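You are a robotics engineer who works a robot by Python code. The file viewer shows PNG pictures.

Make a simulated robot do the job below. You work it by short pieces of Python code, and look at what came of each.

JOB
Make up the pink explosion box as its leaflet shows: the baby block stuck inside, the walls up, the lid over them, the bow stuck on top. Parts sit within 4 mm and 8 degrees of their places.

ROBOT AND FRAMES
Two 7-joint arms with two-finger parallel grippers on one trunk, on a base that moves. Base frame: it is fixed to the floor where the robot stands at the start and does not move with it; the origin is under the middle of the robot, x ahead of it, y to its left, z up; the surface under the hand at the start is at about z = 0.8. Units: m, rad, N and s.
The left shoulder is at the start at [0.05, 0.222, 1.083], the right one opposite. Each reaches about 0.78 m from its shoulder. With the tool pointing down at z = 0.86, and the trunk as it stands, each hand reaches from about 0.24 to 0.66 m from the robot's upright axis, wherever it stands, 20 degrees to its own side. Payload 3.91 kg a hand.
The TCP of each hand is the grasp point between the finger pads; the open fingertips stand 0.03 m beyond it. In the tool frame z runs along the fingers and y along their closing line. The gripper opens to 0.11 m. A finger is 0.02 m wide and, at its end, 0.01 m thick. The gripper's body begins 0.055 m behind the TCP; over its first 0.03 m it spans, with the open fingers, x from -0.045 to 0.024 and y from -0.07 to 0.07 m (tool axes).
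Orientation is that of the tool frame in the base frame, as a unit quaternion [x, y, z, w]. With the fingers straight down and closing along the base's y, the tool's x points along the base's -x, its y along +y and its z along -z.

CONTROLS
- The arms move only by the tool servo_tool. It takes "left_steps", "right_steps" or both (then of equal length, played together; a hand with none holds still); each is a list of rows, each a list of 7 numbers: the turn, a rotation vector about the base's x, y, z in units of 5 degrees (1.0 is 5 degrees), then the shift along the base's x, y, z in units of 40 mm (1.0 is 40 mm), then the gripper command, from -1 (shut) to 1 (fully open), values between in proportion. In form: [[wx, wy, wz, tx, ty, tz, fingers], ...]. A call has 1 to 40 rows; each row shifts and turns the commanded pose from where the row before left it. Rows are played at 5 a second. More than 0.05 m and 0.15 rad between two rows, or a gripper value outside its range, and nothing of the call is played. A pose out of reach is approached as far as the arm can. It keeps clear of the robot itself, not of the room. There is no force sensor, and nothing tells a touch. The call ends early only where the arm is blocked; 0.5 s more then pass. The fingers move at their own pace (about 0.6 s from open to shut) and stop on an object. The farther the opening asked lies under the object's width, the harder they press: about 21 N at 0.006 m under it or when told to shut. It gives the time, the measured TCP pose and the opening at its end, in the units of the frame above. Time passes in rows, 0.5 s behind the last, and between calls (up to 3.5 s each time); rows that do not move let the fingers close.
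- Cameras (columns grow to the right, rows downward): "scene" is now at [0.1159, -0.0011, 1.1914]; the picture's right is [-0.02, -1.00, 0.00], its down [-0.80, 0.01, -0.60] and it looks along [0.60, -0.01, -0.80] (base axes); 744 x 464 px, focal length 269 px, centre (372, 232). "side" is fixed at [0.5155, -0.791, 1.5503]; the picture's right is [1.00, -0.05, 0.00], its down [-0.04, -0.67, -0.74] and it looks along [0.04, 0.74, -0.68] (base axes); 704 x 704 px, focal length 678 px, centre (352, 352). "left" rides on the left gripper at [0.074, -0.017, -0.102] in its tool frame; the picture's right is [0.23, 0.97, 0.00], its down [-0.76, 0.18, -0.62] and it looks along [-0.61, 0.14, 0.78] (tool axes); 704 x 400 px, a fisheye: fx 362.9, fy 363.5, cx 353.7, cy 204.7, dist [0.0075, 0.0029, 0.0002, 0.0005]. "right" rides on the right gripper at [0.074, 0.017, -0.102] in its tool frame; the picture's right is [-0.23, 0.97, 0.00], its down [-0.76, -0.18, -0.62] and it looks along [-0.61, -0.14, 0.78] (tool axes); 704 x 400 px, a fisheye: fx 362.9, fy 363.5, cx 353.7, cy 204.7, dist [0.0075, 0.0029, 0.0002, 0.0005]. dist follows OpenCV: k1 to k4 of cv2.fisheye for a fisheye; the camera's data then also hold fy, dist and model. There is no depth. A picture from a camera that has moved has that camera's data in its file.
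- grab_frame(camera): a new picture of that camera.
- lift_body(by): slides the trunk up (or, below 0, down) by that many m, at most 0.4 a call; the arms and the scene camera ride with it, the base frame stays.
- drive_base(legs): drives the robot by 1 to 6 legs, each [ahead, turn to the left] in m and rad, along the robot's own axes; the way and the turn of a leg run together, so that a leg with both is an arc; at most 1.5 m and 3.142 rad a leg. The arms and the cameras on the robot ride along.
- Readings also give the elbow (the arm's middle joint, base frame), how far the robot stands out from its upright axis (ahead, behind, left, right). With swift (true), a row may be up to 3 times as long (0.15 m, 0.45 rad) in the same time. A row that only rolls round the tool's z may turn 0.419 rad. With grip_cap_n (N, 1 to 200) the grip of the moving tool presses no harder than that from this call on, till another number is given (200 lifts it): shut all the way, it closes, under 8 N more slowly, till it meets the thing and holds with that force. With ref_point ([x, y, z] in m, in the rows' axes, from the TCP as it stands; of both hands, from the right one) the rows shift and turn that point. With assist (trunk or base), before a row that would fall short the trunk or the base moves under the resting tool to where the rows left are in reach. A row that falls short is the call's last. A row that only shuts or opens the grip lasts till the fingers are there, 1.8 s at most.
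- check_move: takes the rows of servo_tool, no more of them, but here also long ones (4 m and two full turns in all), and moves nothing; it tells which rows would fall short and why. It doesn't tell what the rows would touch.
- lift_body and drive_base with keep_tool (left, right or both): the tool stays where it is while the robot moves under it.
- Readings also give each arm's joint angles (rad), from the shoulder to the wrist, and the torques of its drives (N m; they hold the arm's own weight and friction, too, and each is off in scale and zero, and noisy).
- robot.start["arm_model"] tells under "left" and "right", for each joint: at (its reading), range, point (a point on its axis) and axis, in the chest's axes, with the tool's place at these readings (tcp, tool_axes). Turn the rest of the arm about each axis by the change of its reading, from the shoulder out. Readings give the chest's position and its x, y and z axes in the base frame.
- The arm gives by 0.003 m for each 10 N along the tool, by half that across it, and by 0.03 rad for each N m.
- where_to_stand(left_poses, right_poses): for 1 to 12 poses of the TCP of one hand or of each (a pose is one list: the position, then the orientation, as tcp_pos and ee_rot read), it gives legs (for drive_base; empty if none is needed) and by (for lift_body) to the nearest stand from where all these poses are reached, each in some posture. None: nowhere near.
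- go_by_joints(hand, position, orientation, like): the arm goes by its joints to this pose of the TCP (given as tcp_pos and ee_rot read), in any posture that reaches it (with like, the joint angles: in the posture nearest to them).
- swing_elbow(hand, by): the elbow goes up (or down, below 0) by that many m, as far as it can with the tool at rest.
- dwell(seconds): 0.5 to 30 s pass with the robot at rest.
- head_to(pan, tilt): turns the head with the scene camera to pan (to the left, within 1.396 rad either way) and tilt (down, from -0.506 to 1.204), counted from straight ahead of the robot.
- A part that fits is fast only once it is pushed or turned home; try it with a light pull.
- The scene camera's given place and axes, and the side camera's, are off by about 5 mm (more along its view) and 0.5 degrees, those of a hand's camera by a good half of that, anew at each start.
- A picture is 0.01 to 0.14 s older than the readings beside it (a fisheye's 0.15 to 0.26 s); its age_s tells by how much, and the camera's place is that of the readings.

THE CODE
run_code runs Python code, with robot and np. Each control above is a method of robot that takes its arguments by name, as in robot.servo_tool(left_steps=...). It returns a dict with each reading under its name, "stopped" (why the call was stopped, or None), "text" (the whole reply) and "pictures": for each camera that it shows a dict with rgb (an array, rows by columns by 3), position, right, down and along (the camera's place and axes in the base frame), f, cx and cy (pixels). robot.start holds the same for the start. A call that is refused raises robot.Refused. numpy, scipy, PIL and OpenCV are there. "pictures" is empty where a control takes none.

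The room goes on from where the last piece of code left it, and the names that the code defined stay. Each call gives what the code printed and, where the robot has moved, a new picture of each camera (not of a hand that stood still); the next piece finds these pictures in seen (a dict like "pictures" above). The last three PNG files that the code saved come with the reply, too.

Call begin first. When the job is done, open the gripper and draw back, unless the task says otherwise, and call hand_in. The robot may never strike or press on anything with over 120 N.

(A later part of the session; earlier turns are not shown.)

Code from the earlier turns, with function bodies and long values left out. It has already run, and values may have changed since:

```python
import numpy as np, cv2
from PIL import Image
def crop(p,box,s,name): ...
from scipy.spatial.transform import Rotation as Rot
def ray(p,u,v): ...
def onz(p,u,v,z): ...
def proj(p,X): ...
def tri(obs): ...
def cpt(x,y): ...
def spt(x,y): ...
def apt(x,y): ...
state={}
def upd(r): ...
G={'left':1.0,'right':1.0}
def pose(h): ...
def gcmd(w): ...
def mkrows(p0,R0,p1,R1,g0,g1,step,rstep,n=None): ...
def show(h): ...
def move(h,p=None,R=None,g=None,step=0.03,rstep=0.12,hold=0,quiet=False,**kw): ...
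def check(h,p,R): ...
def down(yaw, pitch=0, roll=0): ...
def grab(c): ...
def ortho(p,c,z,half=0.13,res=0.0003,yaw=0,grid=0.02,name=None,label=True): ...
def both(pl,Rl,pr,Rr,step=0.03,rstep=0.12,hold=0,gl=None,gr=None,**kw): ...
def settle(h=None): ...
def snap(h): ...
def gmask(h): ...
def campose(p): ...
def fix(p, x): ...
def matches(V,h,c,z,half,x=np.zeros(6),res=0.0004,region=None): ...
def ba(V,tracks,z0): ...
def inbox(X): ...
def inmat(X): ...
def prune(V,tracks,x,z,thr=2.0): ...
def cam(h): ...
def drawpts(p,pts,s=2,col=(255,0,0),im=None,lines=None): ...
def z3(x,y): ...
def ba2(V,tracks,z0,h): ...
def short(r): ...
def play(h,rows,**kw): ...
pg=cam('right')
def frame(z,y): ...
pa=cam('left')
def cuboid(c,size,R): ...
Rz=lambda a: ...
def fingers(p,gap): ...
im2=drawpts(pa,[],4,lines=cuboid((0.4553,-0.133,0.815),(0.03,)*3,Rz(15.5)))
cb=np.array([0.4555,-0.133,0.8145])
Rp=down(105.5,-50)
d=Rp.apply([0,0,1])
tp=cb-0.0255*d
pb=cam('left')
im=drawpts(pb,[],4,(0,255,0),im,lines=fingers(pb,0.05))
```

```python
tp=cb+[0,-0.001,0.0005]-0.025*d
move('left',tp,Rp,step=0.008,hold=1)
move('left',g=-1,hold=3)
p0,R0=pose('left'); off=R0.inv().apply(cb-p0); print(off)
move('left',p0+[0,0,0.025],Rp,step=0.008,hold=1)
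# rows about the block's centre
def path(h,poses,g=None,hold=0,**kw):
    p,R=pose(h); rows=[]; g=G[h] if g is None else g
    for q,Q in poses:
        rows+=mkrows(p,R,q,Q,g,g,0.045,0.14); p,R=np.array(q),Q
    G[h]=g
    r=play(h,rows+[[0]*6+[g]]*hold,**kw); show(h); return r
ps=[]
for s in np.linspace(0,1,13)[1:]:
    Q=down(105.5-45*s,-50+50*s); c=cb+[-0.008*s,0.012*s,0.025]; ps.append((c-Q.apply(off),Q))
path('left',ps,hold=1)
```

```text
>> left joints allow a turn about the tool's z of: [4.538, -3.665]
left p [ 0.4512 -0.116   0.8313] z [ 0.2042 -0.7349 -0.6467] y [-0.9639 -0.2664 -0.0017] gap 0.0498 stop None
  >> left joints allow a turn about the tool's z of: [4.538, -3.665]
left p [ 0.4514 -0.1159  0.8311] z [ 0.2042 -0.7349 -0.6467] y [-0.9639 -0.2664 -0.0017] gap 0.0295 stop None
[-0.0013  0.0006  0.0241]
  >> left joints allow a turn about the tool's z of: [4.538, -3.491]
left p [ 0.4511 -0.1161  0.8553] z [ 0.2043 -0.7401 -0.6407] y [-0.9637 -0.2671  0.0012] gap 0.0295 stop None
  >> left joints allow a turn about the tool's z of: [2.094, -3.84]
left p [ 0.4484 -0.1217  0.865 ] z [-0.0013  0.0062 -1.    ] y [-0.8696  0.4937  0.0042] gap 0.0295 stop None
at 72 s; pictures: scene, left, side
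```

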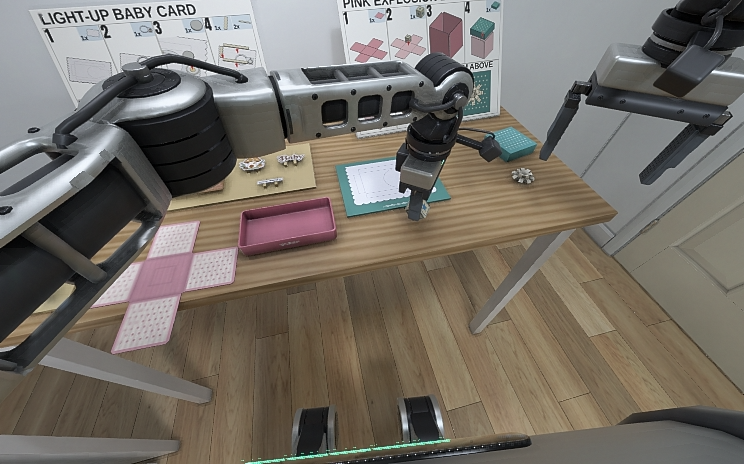

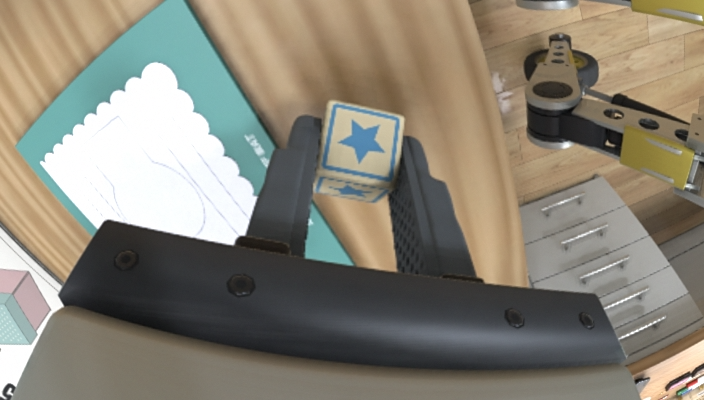

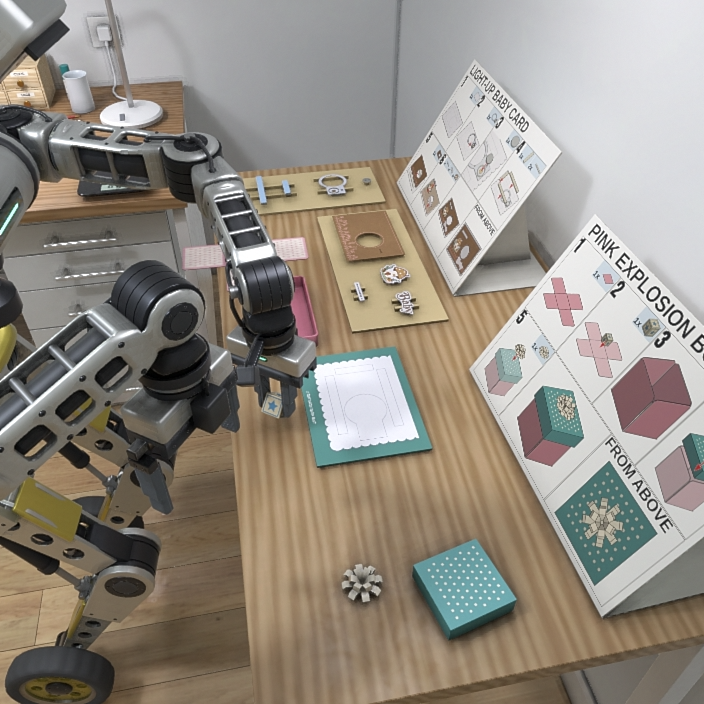

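```python
ps=[]
c1=cb+[-0.008,0.012,0.025]; c2=np.array([0.44,-0.10,0.8145])
for s in np.linspace(0,1,13)[1:]:
    Q=down(60.5-54.5*s,40*s); c=c1+(c2+[0,0,0.015]-c1)*s; ps.append((c-Q.apply(off),Q))
r=path('left',ps,hold=1)
p0,R0=pose('left')
if np.linalg.norm(p0-ps[-1][0])<0.004 and (R0*ps[-1][1].inv()).magnitude()<0.03 and state['left_finger_gap']>0.025:
    Q=ps[-1][1]
    move('left',c2+[0,0,0.0005]-Q.apply(off),Q,step=0.004,hold=2)
    move('left',g=gcmd(0.055),hold=2)
    p0,R0=pose('left')
    move('left',p0-0.04*Q.apply([0,0,1])+[0,0,0.02],Q,step=0.015)
    move('left',[0.44,-0.10,0.875],down(6),hold=2); settle()
    pb=cam('left')
    ortho(pb,c2,0.829,yaw=6,half=0.05,res=0.0002,grid=0.01,name='a.png')
    p=grab('side'); u,v=proj(p,c2).astype(int); crop(p,(u-35,v-35,u+35,v+35),10,'b.png')
```

```text
>> left joints allow a turn about the tool's z of: [2.094, -4.538]
left p [ 0.4229 -0.1042  0.8468] z [ 0.6371  0.0627 -0.7683] y [-0.101   0.9949 -0.0026] gap 0.0295 stop None
  >> left joints allow a turn about the tool's z of: [2.094, -4.538]
left p [ 0.4243 -0.1012  0.8326] z [ 0.6383  0.0653 -0.767 ] y [-0.1035  0.9946 -0.0015] gap 0.0295 stop None
  >> left joints allow a turn about the tool's z of: [2.094, -4.538]
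left p [ 0.4239 -0.1014  0.832 ] z [ 0.6401  0.0697 -0.7651] y [-0.1019  0.9948  0.0054] gap 0.0554 stop None
  >> left joints allow a turn about the tool's z of: [2.094, -4.538]
left p [ 0.3982 -0.1052  0.8827] z [ 0.6384  0.0681 -0.7667] y [-0.1111  0.9938 -0.0043] gap 0.0554 stop None
  >> left joints allow a turn about the tool's z of: [1.222, -4.712]
left p [ 0.4383 -0.1003  0.8748] z [-0.0017 -0.0061 -1.    ] y [-0.0999  0.995  -0.0059] gap 0.0554 stop None
at 80 s; pictures: scene, left, side, a.png, b.png
```

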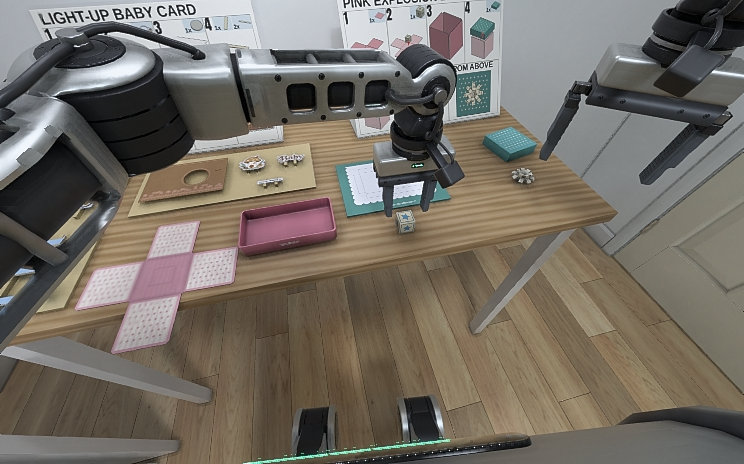

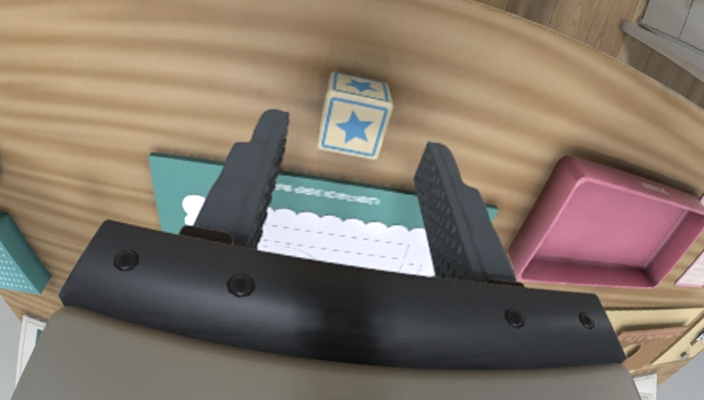

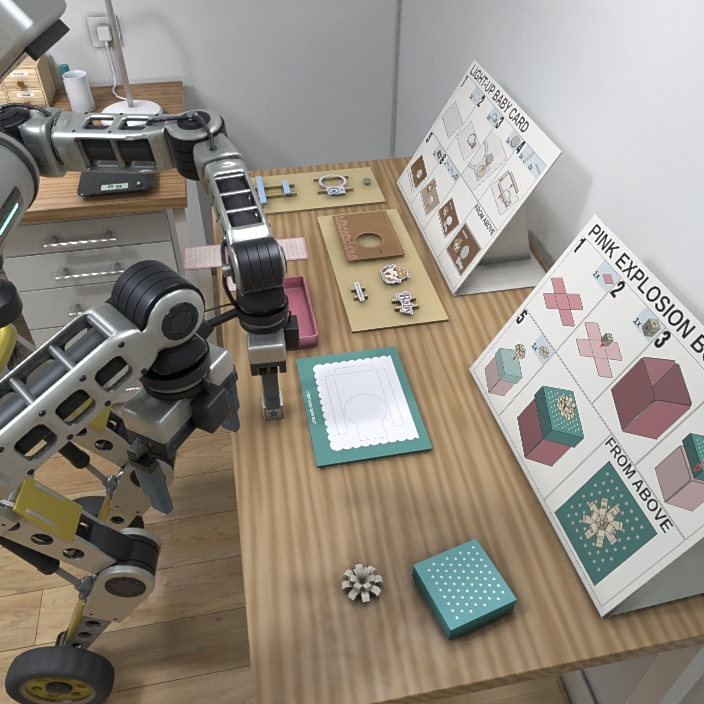

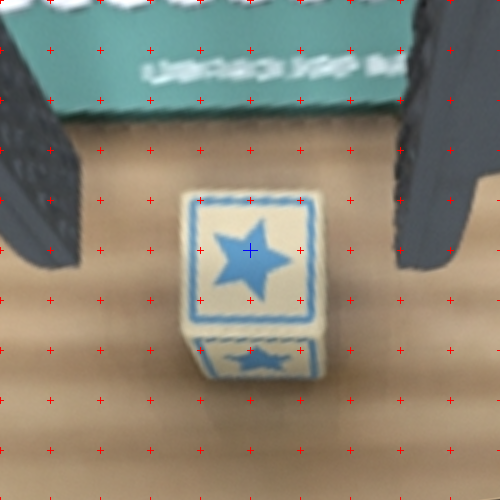

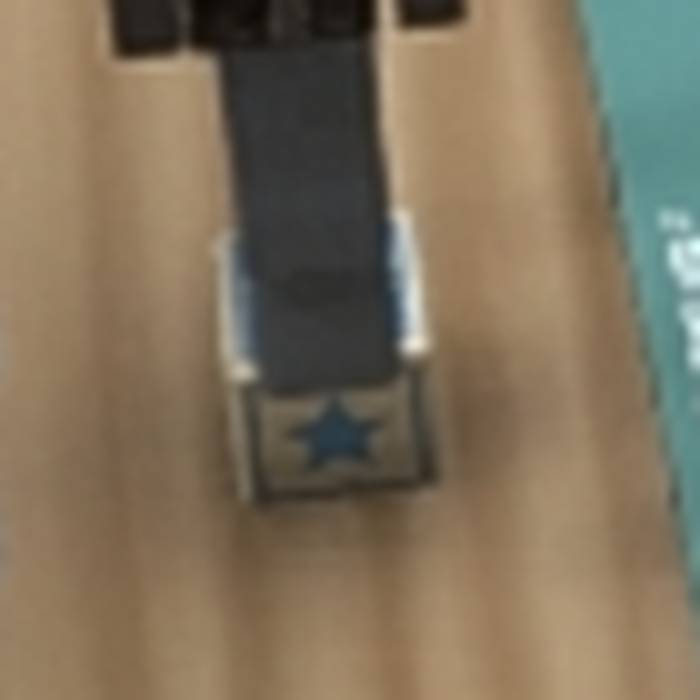

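```python
move('left',[0.438,-0.1006,0.839],down(6),step=0.01,hold=2)
move('left',g=-1,hold=3); settle()
pgl=cam('left'); zgrip=pose('left')[0][2]; print(zgrip)
def plane(p,o,ex,ey,w,h,res=0.0002,grid=0.01,name=None):
    nx,ny=int(w/res),int(h/res)
    U,V=np.meshgrid((np.arange(nx)-nx/2+0.5)*res,(np.arange(ny)-ny/2+0.5)*res)
    X=np.array(o)+U[...,None]*np.array(ex)+V[...,None]*np.array(ey)
    uv=proj(p,X).astype(np.float32)
    im=cv2.remap(np.ascontiguousarray(p['rgb']),uv[...,0],uv[...,1],cv2.INTER_CUBIC)
    if grid:
        for i in range(-int(w/2/grid),int(w/2/grid)+1):
            for j in range(-int(h/2/grid),int(h/2/grid)+1):
                q=(int(round(nx/2-0.5+i*grid/res)),int(round(ny/2-0.5+j*grid/res)))
                cv2.drawMarker(im,q,(255,0,0) if (i or j) else (0,0,255),cv2.MARKER_CROSS,7 if (i or j) else 15,1)
    if name: Image.fromarray(im).save(name)
    return im
T,Q=pgl['tcp'],pgl['R']
a=plane(pgl,T+Q.apply([0.01,0,0]),Q.apply([0,-1,0]),Q.apply([0,0,1]),0.14,0.14)
sc=grab('scene')
b=plane(sc,T+Q.apply([0.01,0,0]),Q.apply([0,-1,0]),Q.apply([0,0,1]),0.14,0.14)
Image.fromarray(np.hstack([a,b])).save('a.png')
```

```text
>> left joints allow a turn about the tool's z of: [1.222, -4.712]
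left p [ 0.4385 -0.0994  0.8393] z [ 0.0039  0.0022 -1.    ] y [-0.1078  0.9942  0.0018] gap 0.0554 stop None
  >> left joints allow a turn about the tool's z of: [1.222, -4.712]
left p [ 0.4384 -0.0995  0.8393] z [ 0.0039  0.0022 -1.    ] y [-0.1078  0.9942  0.0018] gap 0.029 stop None
0.8393
at 83 s; pictures: scene, left, side, a.png
```

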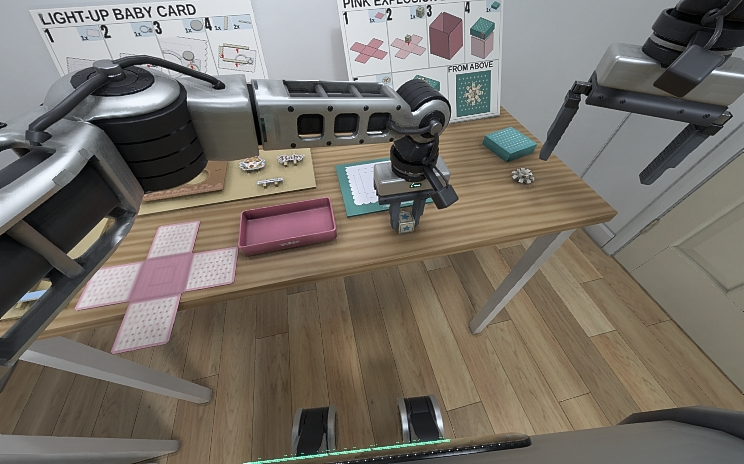

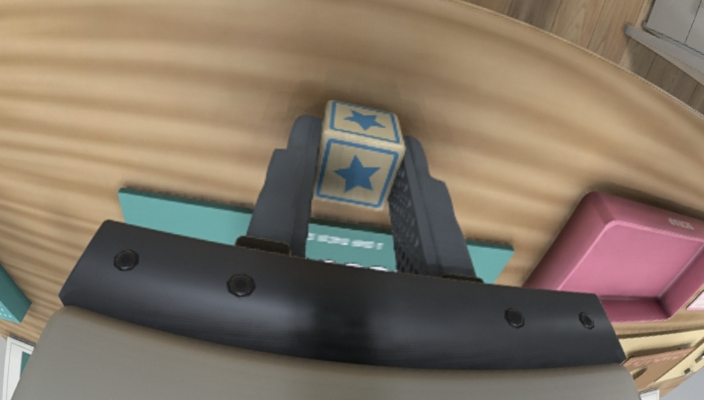

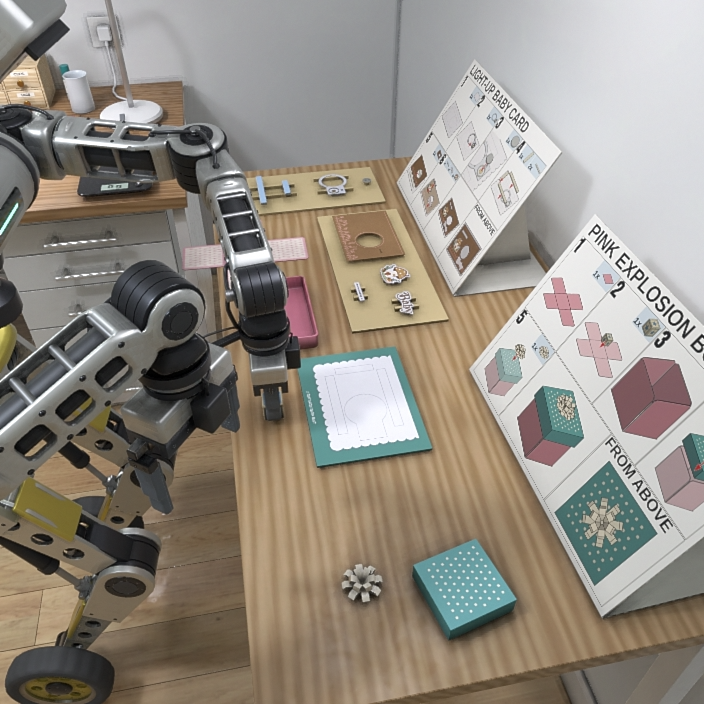

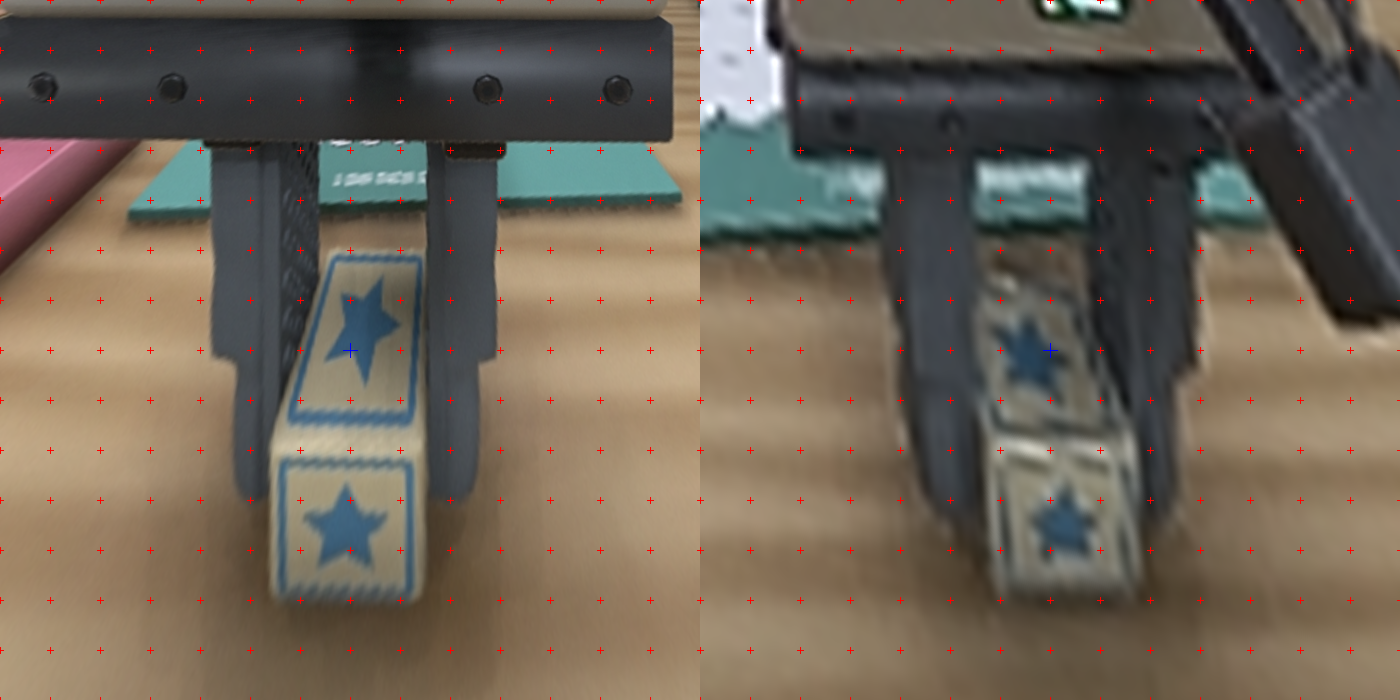

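```python
move('left',[0.438,-0.1,0.895],down(6),step=0.012)
move('left',[0.44,0.18,0.895],down(6),step=0.02)
move('left',[0.3715,0.3255,0.895],down(6),step=0.02)
move('left',[0.3715,0.3255,0.849],down(6),step=0.01,hold=2)
upd(robot.head_to(pan=0.45,tilt=0.95))
pb=cam('left')
a=ortho(pb,(0.3715,0.3255),0.801,yaw=6,half=0.06,res=0.0002,grid=0.01)
T,Q=pb['tcp'],pb['R']
im=drawpts(pb,[],4,lines=cuboid(T+Q.apply([0.0,0,0.0245]),(0.029,)*3,Q))
Image.fromarray(np.hstack([a,im[250:850,1050:1850]])).save('a.png')
```

```text
>> left joints allow a turn about the tool's z of: [1.222, -5.061]
left p [ 0.4393 -0.099   0.8956] z [ 0.0039  0.0022 -1.    ] y [-0.1078  0.9942  0.0018] gap 0.029 stop None
  >> left joints allow a turn about the tool's z of: [0.873, -5.061]
left p [0.4384 0.1784 0.8948] z [-0.0061  0.0017 -1.    ] y [-0.1018  0.9948  0.0023] gap 0.029 stop None
  >> left joints allow a turn about the tool's z of: [0.698, -5.236]
left p [0.3724 0.3255 0.8946] z [-0.0038 -0.0042 -1.    ] y [-0.1058  0.9944 -0.0038] gap 0.029 stop None
  >> left joints allow a turn about the tool's z of: [0.698, -5.236]
left p [0.3711 0.3254 0.8483] z [ 0.0061 -0.0017 -1.    ] y [-0.1078  0.9942 -0.0023] gap 0.029 stop None
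at 93 s; pictures: scene, left, side, a.png
```

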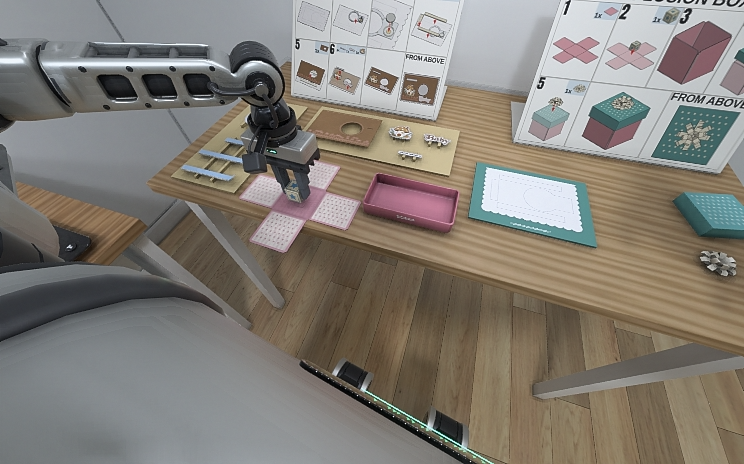

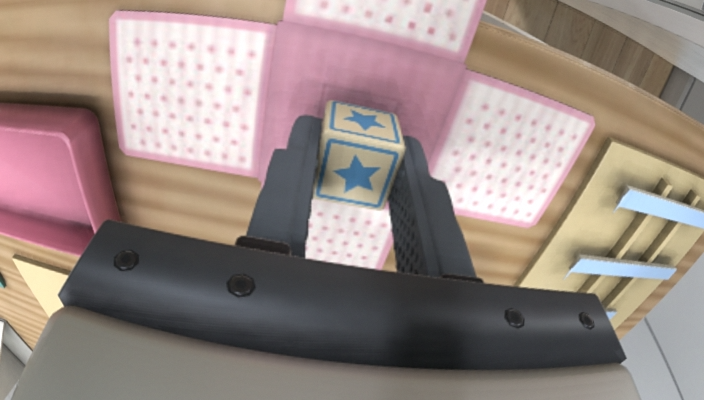

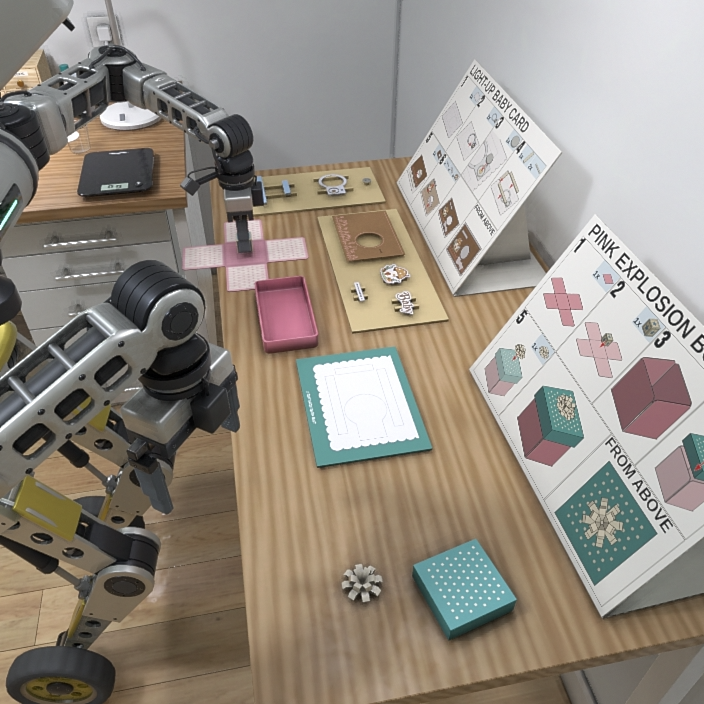

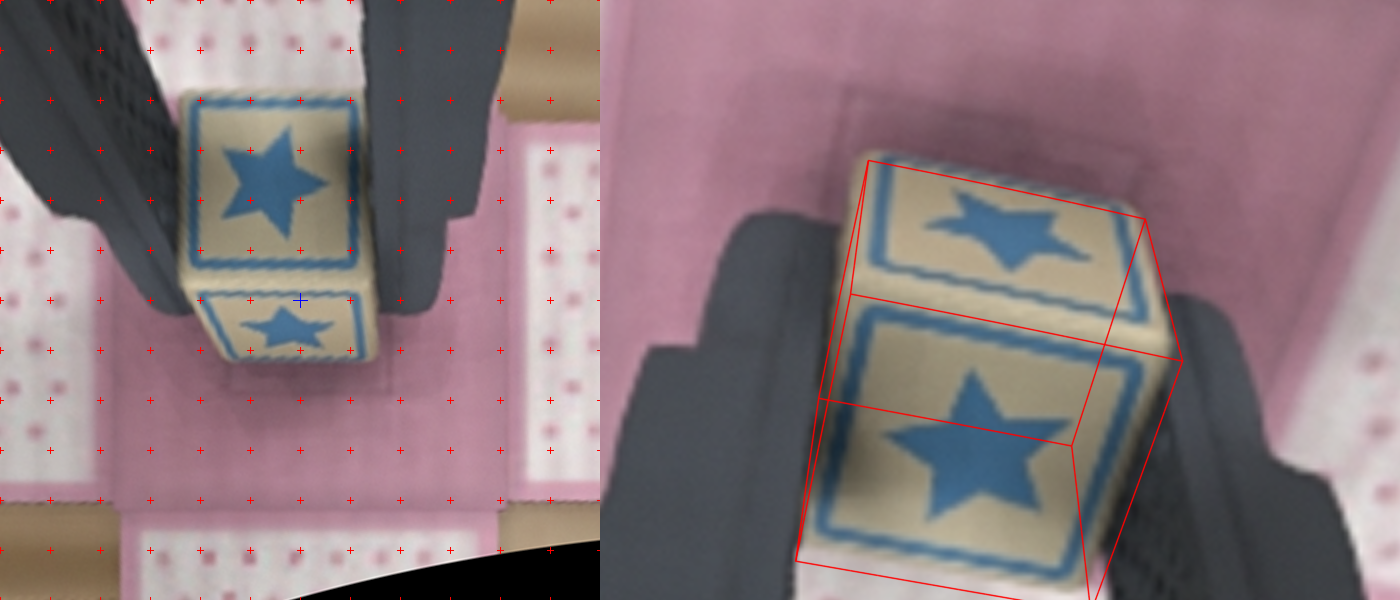

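```python
def nudge(h,dp=(0,0,0),dw=(0,0,0),n=1,hold=2,g=None,quiet=False,**kw):
    g=G[h] if g is None else g; G[h]=g
    rows=[list(np.array(dw)/5/n)+list(np.array(dp)/0.04/n)+[g]]*n+[[0]*6+[g]]*hold
    r=upd(robot.servo_tool(**{h+'_steps':rows},**kw))
    if r['stopped']: print('STOPPED',r['stopped'])
    if not quiet: show(h)
    return r
nudge('left',(-0.0011,-0.0012,-0.005),n=2); settle()
pb=cam('left')
a=ortho(pb,(0.3715,0.3255),0.801,yaw=6,half=0.05,res=0.0001,grid=0.01,name='a.png')
print(state['left_joint torques'])
```

```text
left p [0.3706 0.3245 0.8445] z [ 0.0041 -0.0018 -1.    ] y [-0.1078  0.9942 -0.0022] gap 0.029 stop None
[7.69, 0.29, 5.66, -1.18, 0.19, -0.11, 0.12]
at 94 s; pictures: scene, left, side, a.png
```

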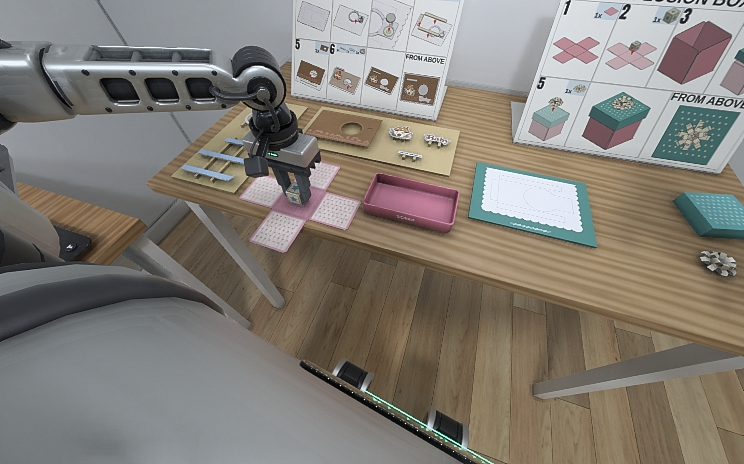

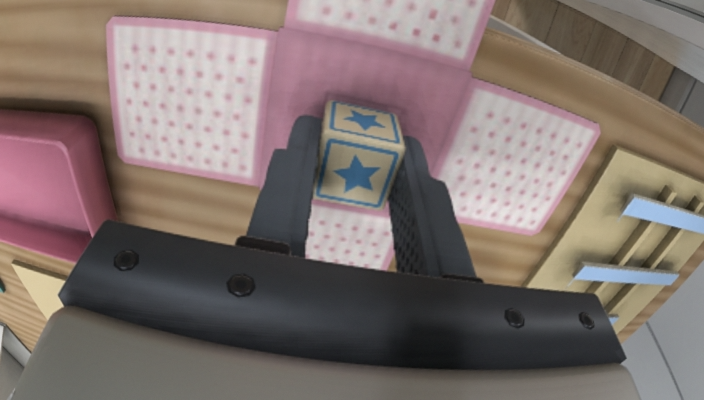

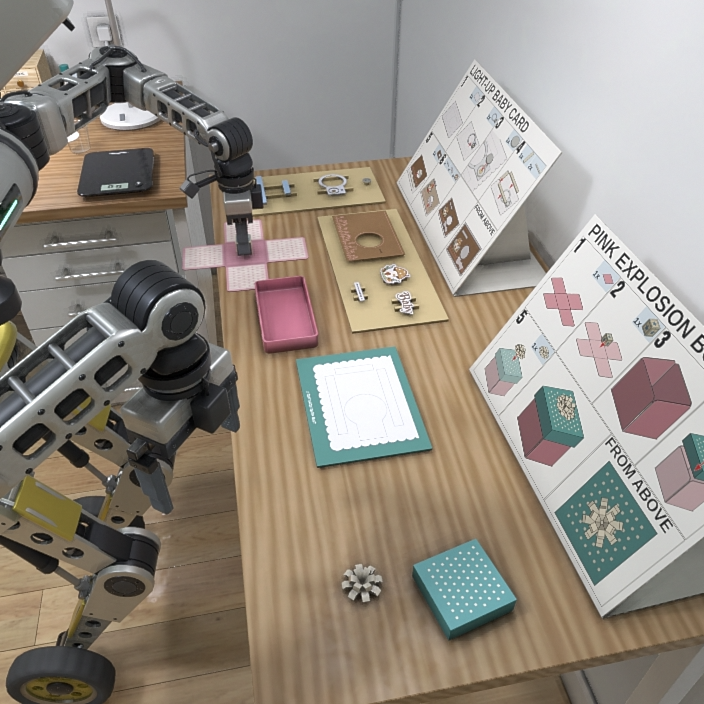

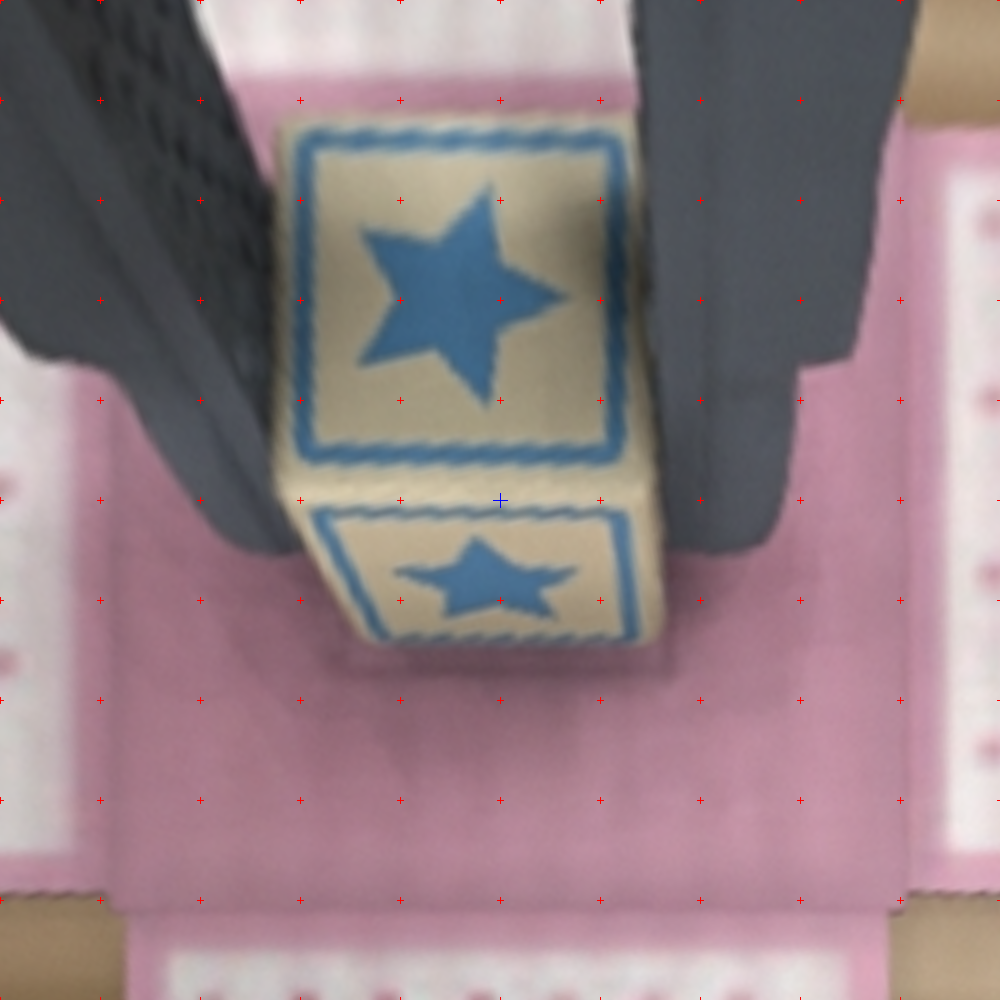

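```python
for i in range(5):
    nudge('left',(0,0,-0.002),hold=2); print(state['left_joint torques'])
upd(robot.dwell(seconds=2.5)); show('left')
pb=cam('left')
a=ortho(pb,(0.3715,0.3255),0.801,yaw=6,half=0.05,res=0.0001,grid=0.01,name='a.png')
```

```text
left p [0.3712 0.3246 0.8437] z [ 0.0061 -0.0017 -1.    ] y [-0.1078  0.9942 -0.0023] gap 0.029 stop None
[6.93, -0.22, 5.68, -1.19, 0.15, -0.12, 0.1]
left p [0.3708 0.3245 0.8414] z [ 0.0061 -0.0017 -1.    ] y [-0.1078  0.9942 -0.0023] gap 0.029 stop None
[7.24, 0.24, 5.56, -1.12, 0.2, -0.12, 0.11]
left p [0.3714 0.3239 0.8388] z [ 0.0061 -0.0017 -1.    ] y [-0.1078  0.9942 -0.0023] gap 0.029 stop None
[6.92, 0.39, 4.7, -0.86, 0.17, -0.25, 0.17]
left p [0.3714 0.3239 0.8388] z [ 0.0061 -0.0017 -1.    ] y [-0.1078  0.9942 -0.0023] gap 0.029 stop None
[5.93, -0.33, 4.14, -0.99, 0.16, -0.45, 0.15]
left p [0.3714 0.3239 0.8388] z [ 0.0061 -0.0017 -1.    ] y [-0.1078  0.9942 -0.0023] gap 0.029 stop None
[4.65, -0.33, 3.21, -1.19, 0.15, -0.7, 0.16]
left p [0.3714 0.3239 0.8388] z [ 0.0061 -0.0017 -1.    ] y [-0.1078  0.9942 -0.0023] gap 0.029 stop None
at 100 s; pictures: scene, left, side, a.png
```

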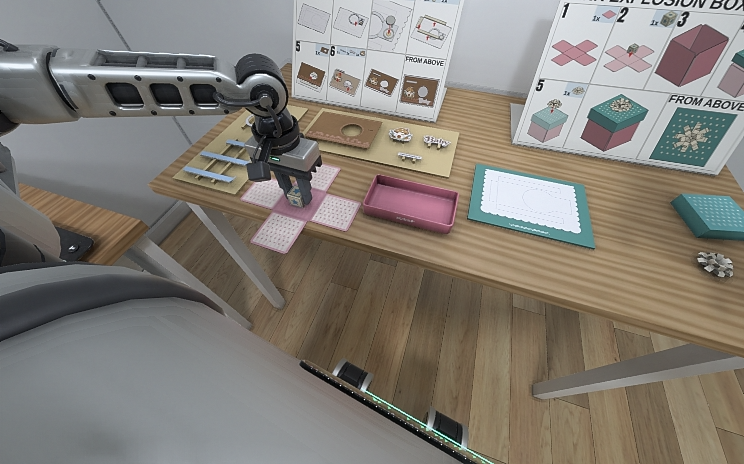

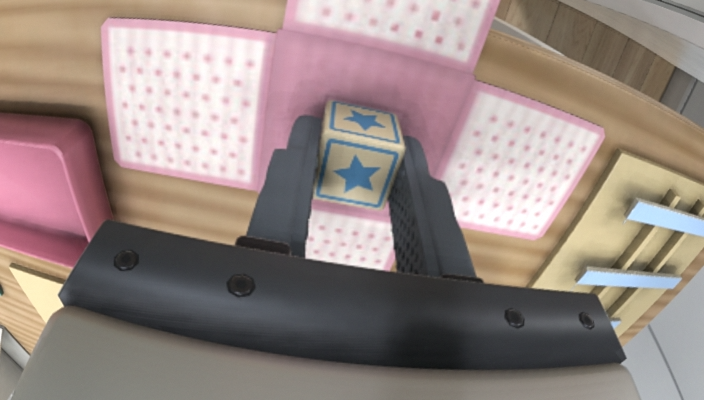

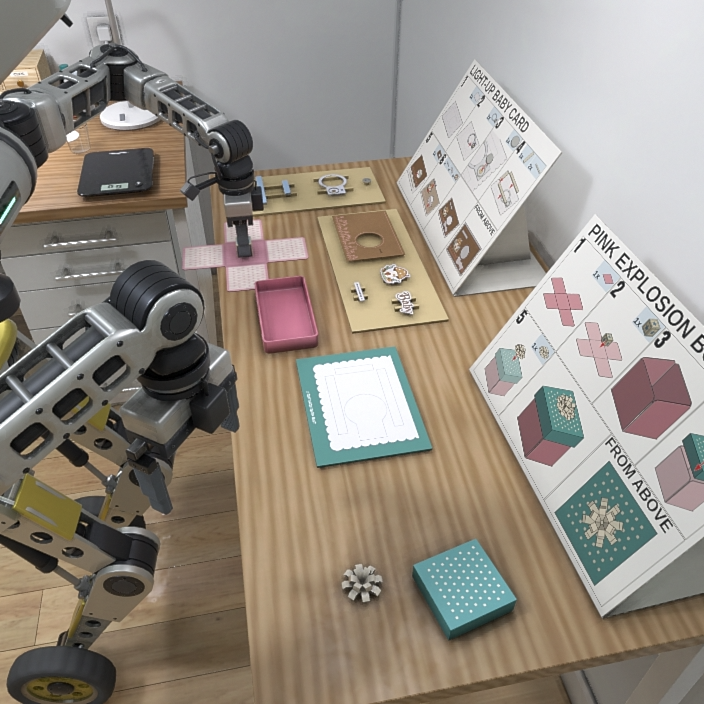

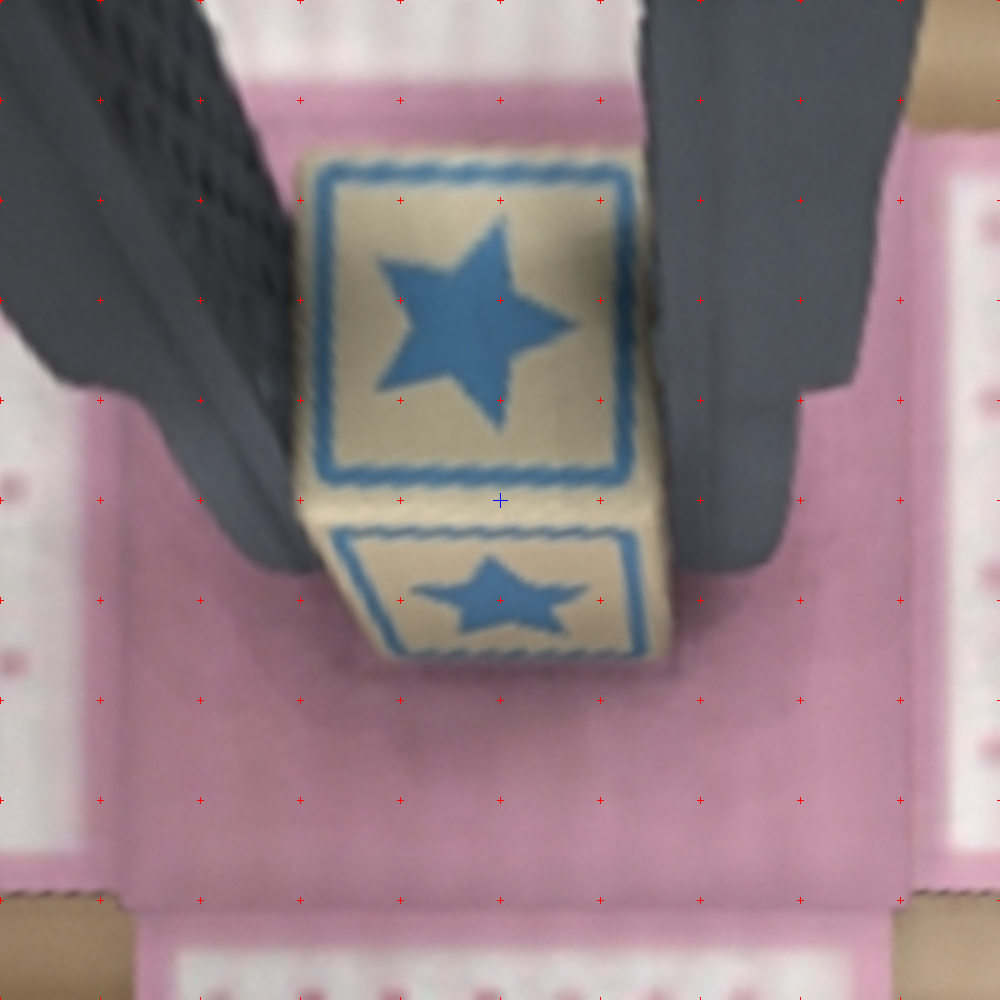

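```python
nudge('left',(0,0,-0.001),hold=5)
nudge('left',(0,0,0.021),n=7,hold=2); settle()
pb=cam('left')
p=grab('side'); crop(p,(170,190,330,310),7,'a.png')
p=grab('scene'); crop(p,(220,130,380,270),6,'b.png')
```

```text
left p [0.3714 0.3238 0.8387] z [ 0.0081 -0.0016 -1.    ] y [-0.1058  0.9944 -0.0024] gap 0.029 stop None
left p [0.3711 0.3244 0.8537] z [ 0.006   0.0003 -1.    ] y [-0.1058  0.9944 -0.0003] gap 0.029 stop None
at 104 s; pictures: scene, left, side, a.png, b.png
```

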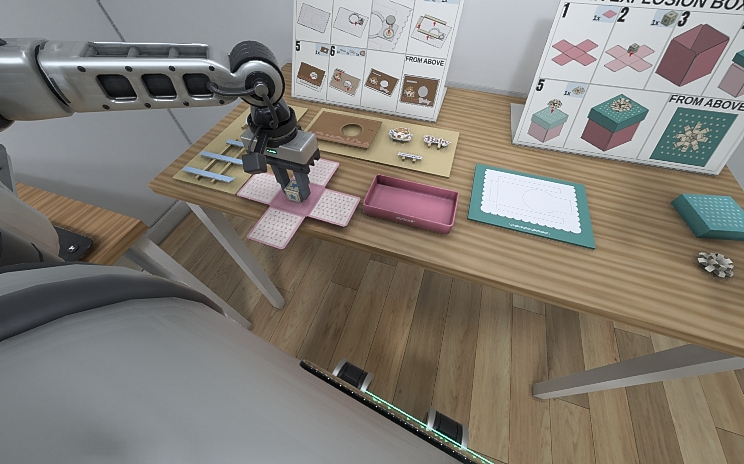

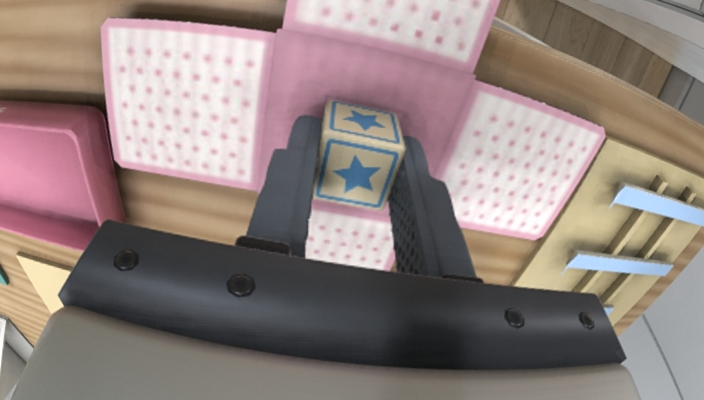

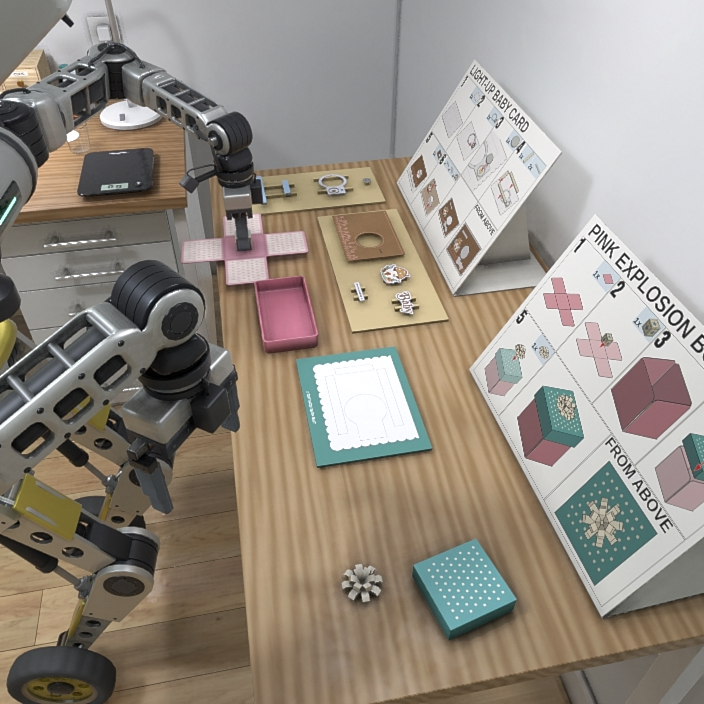

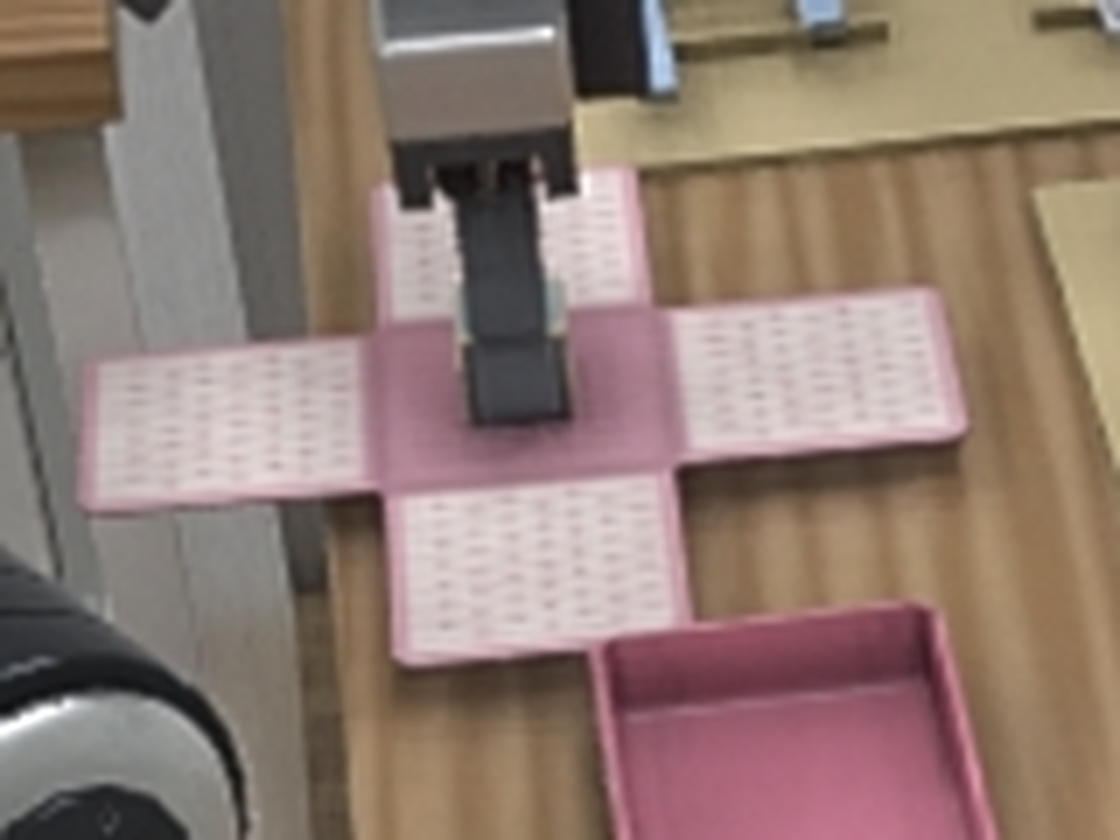

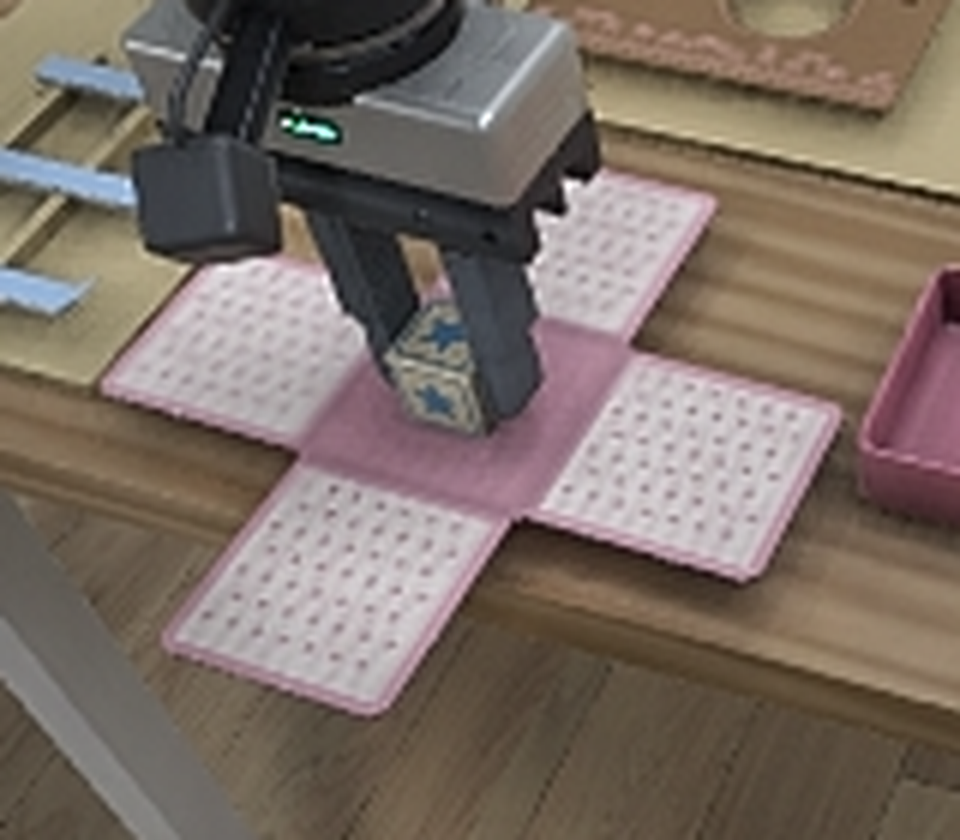

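```python
move('left',[0.375,0.325,0.925],down(6),step=0.012)
BC=np.array([0.45,0.06,0.89])  # floor centre of the box while folding
FZ=0.0385
move('left',BC+[0,0,FZ],down(-20),step=0.015,rstep=0.06,hold=2)
upd(robot.head_to(pan=0.05,tilt=0.75))
inw=Rz(-20).apply([0,1,0])
def pushR(inw,tilt=15):
    z=inw*np.cos(np.radians(tilt))+np.array([0,0,-np.sin(np.radians(tilt))])
    return frame(z,np.cross(z,[0,0,1]))
RP=pushR(inw); print(RP.as_matrix())
def pushpose(r,hh,inw=inw,RP=RP,BC=BC):
    return BC-inw*(0.040+r)+[0,0,hh]-RP.apply([0.01,0,0.03])
q=pushpose(0.12,-0.012); print(q)
r=check('right',q,RP)
```

```text
>> left joints allow a turn about the tool's z of: [0.698, -5.236]
left p [0.3756 0.3254 0.9268] z [-0.0061  0.0017 -1.    ] y [-0.1058  0.9944  0.0023] gap 0.029 stop None
  >> left joints allow a turn about the tool's z of: [0.698, -5.585]
left p [0.4483 0.0579 0.9284] z [ 0.0075 -0.0034 -1.    ] y [ 0.3445  0.9388 -0.0006] gap 0.029 stop None
[[ 0.0885  0.9397  0.3304]
 [ 0.2432 -0.342   0.9077]
 [ 0.9659  0.     -0.2588]]
[ 0.3845 -0.12    0.8761]
every row is in reach
at 111 s; pictures: scene, left, side
```

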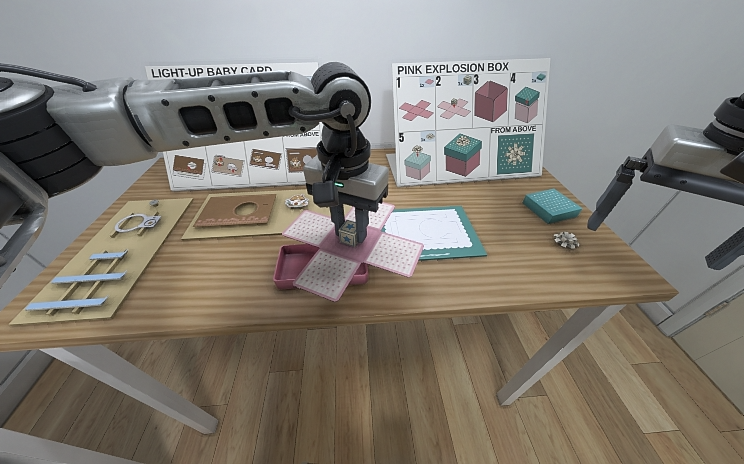

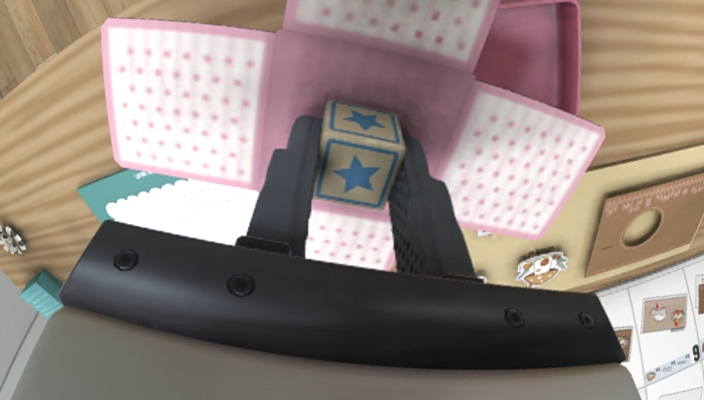

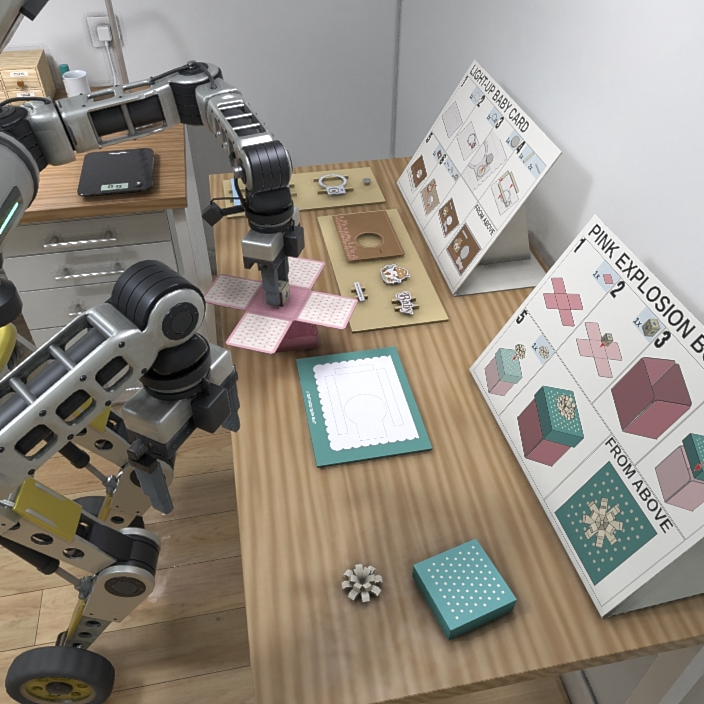

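```python
RP=pushR(inw,10)
def pushpose(r,hh):
    return BC-inw*(0.040+r)+[0,0,hh]-RP.apply([0.01,0,0.03])
move('right',pushpose(0.13,0.02),RP,g=-1)
move('right',pushpose(0.10,-0.015),RP,step=0.015)
move('right',pushpose(0.045,-0.015),RP,step=0.015,hold=1)
def arc(a0,a1,rho=0.045,da=6,hold=1):
    n=max(1,int(np.ceil(abs(a1-a0)/da)))
    return path('right',[(pushpose(rho*np.cos(t),rho*np.sin(t)),RP) for t in np.radians(np.linspace(a0,a1,n+1)[1:])],hold=hold)
arc(-15,50)
pA=cam('left'); sA=grab('scene')
arc(50,30); settle()
pB=cam('left'); sB=grab('scene')
Image.fromarray(np.vstack([np.hstack([pA['rgb'],pB['rgb']]),np.hstack([cv2.resize(s['rgb'][170:310,250:496],(704,400),interpolation=cv2.INTER_CUBIC) for s in(sA,sB)])])).save('a.png')
```

```text
>> right joints allow a turn about the tool's z of: [5.76, -1.92]
right p [ 0.3811 -0.1277  0.9047] z [ 0.3361  0.9247 -0.1788] y [ 0.9395 -0.3425 -0.0049] gap 0.0001 stop None
  >> right joints allow a turn about the tool's z of: [6.109, -1.92]
right p [ 0.3913 -0.1024  0.871 ] z [ 0.3342  0.9269 -0.1708] y [ 0.9408 -0.3391  0.0005] gap 0.0001 stop None
  >> right joints allow a turn about the tool's z of: [6.283, -1.92]
right p [ 0.4103 -0.0474  0.8709] z [ 0.3342  0.9269 -0.1708] y [ 0.9408 -0.3391  0.0005] gap 0.0001 stop None
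  >> right joints allow a turn about the tool's z of: [6.109, -2.269]
right p [ 0.4146 -0.0351  0.9193] z [ 0.3398  0.9241 -0.1748] y [ 0.9386 -0.3449  0.0018] gap 0.0001 stop None
  >> right joints allow a turn about the tool's z of: [6.109, -2.094]
right p [ 0.4131 -0.0441  0.9082] z [ 0.3416  0.9231 -0.1767] y [ 0.938  -0.3467  0.0023] gap 0.0001 stop None
at 122 s; pictures: scene, right, side, a.png
```

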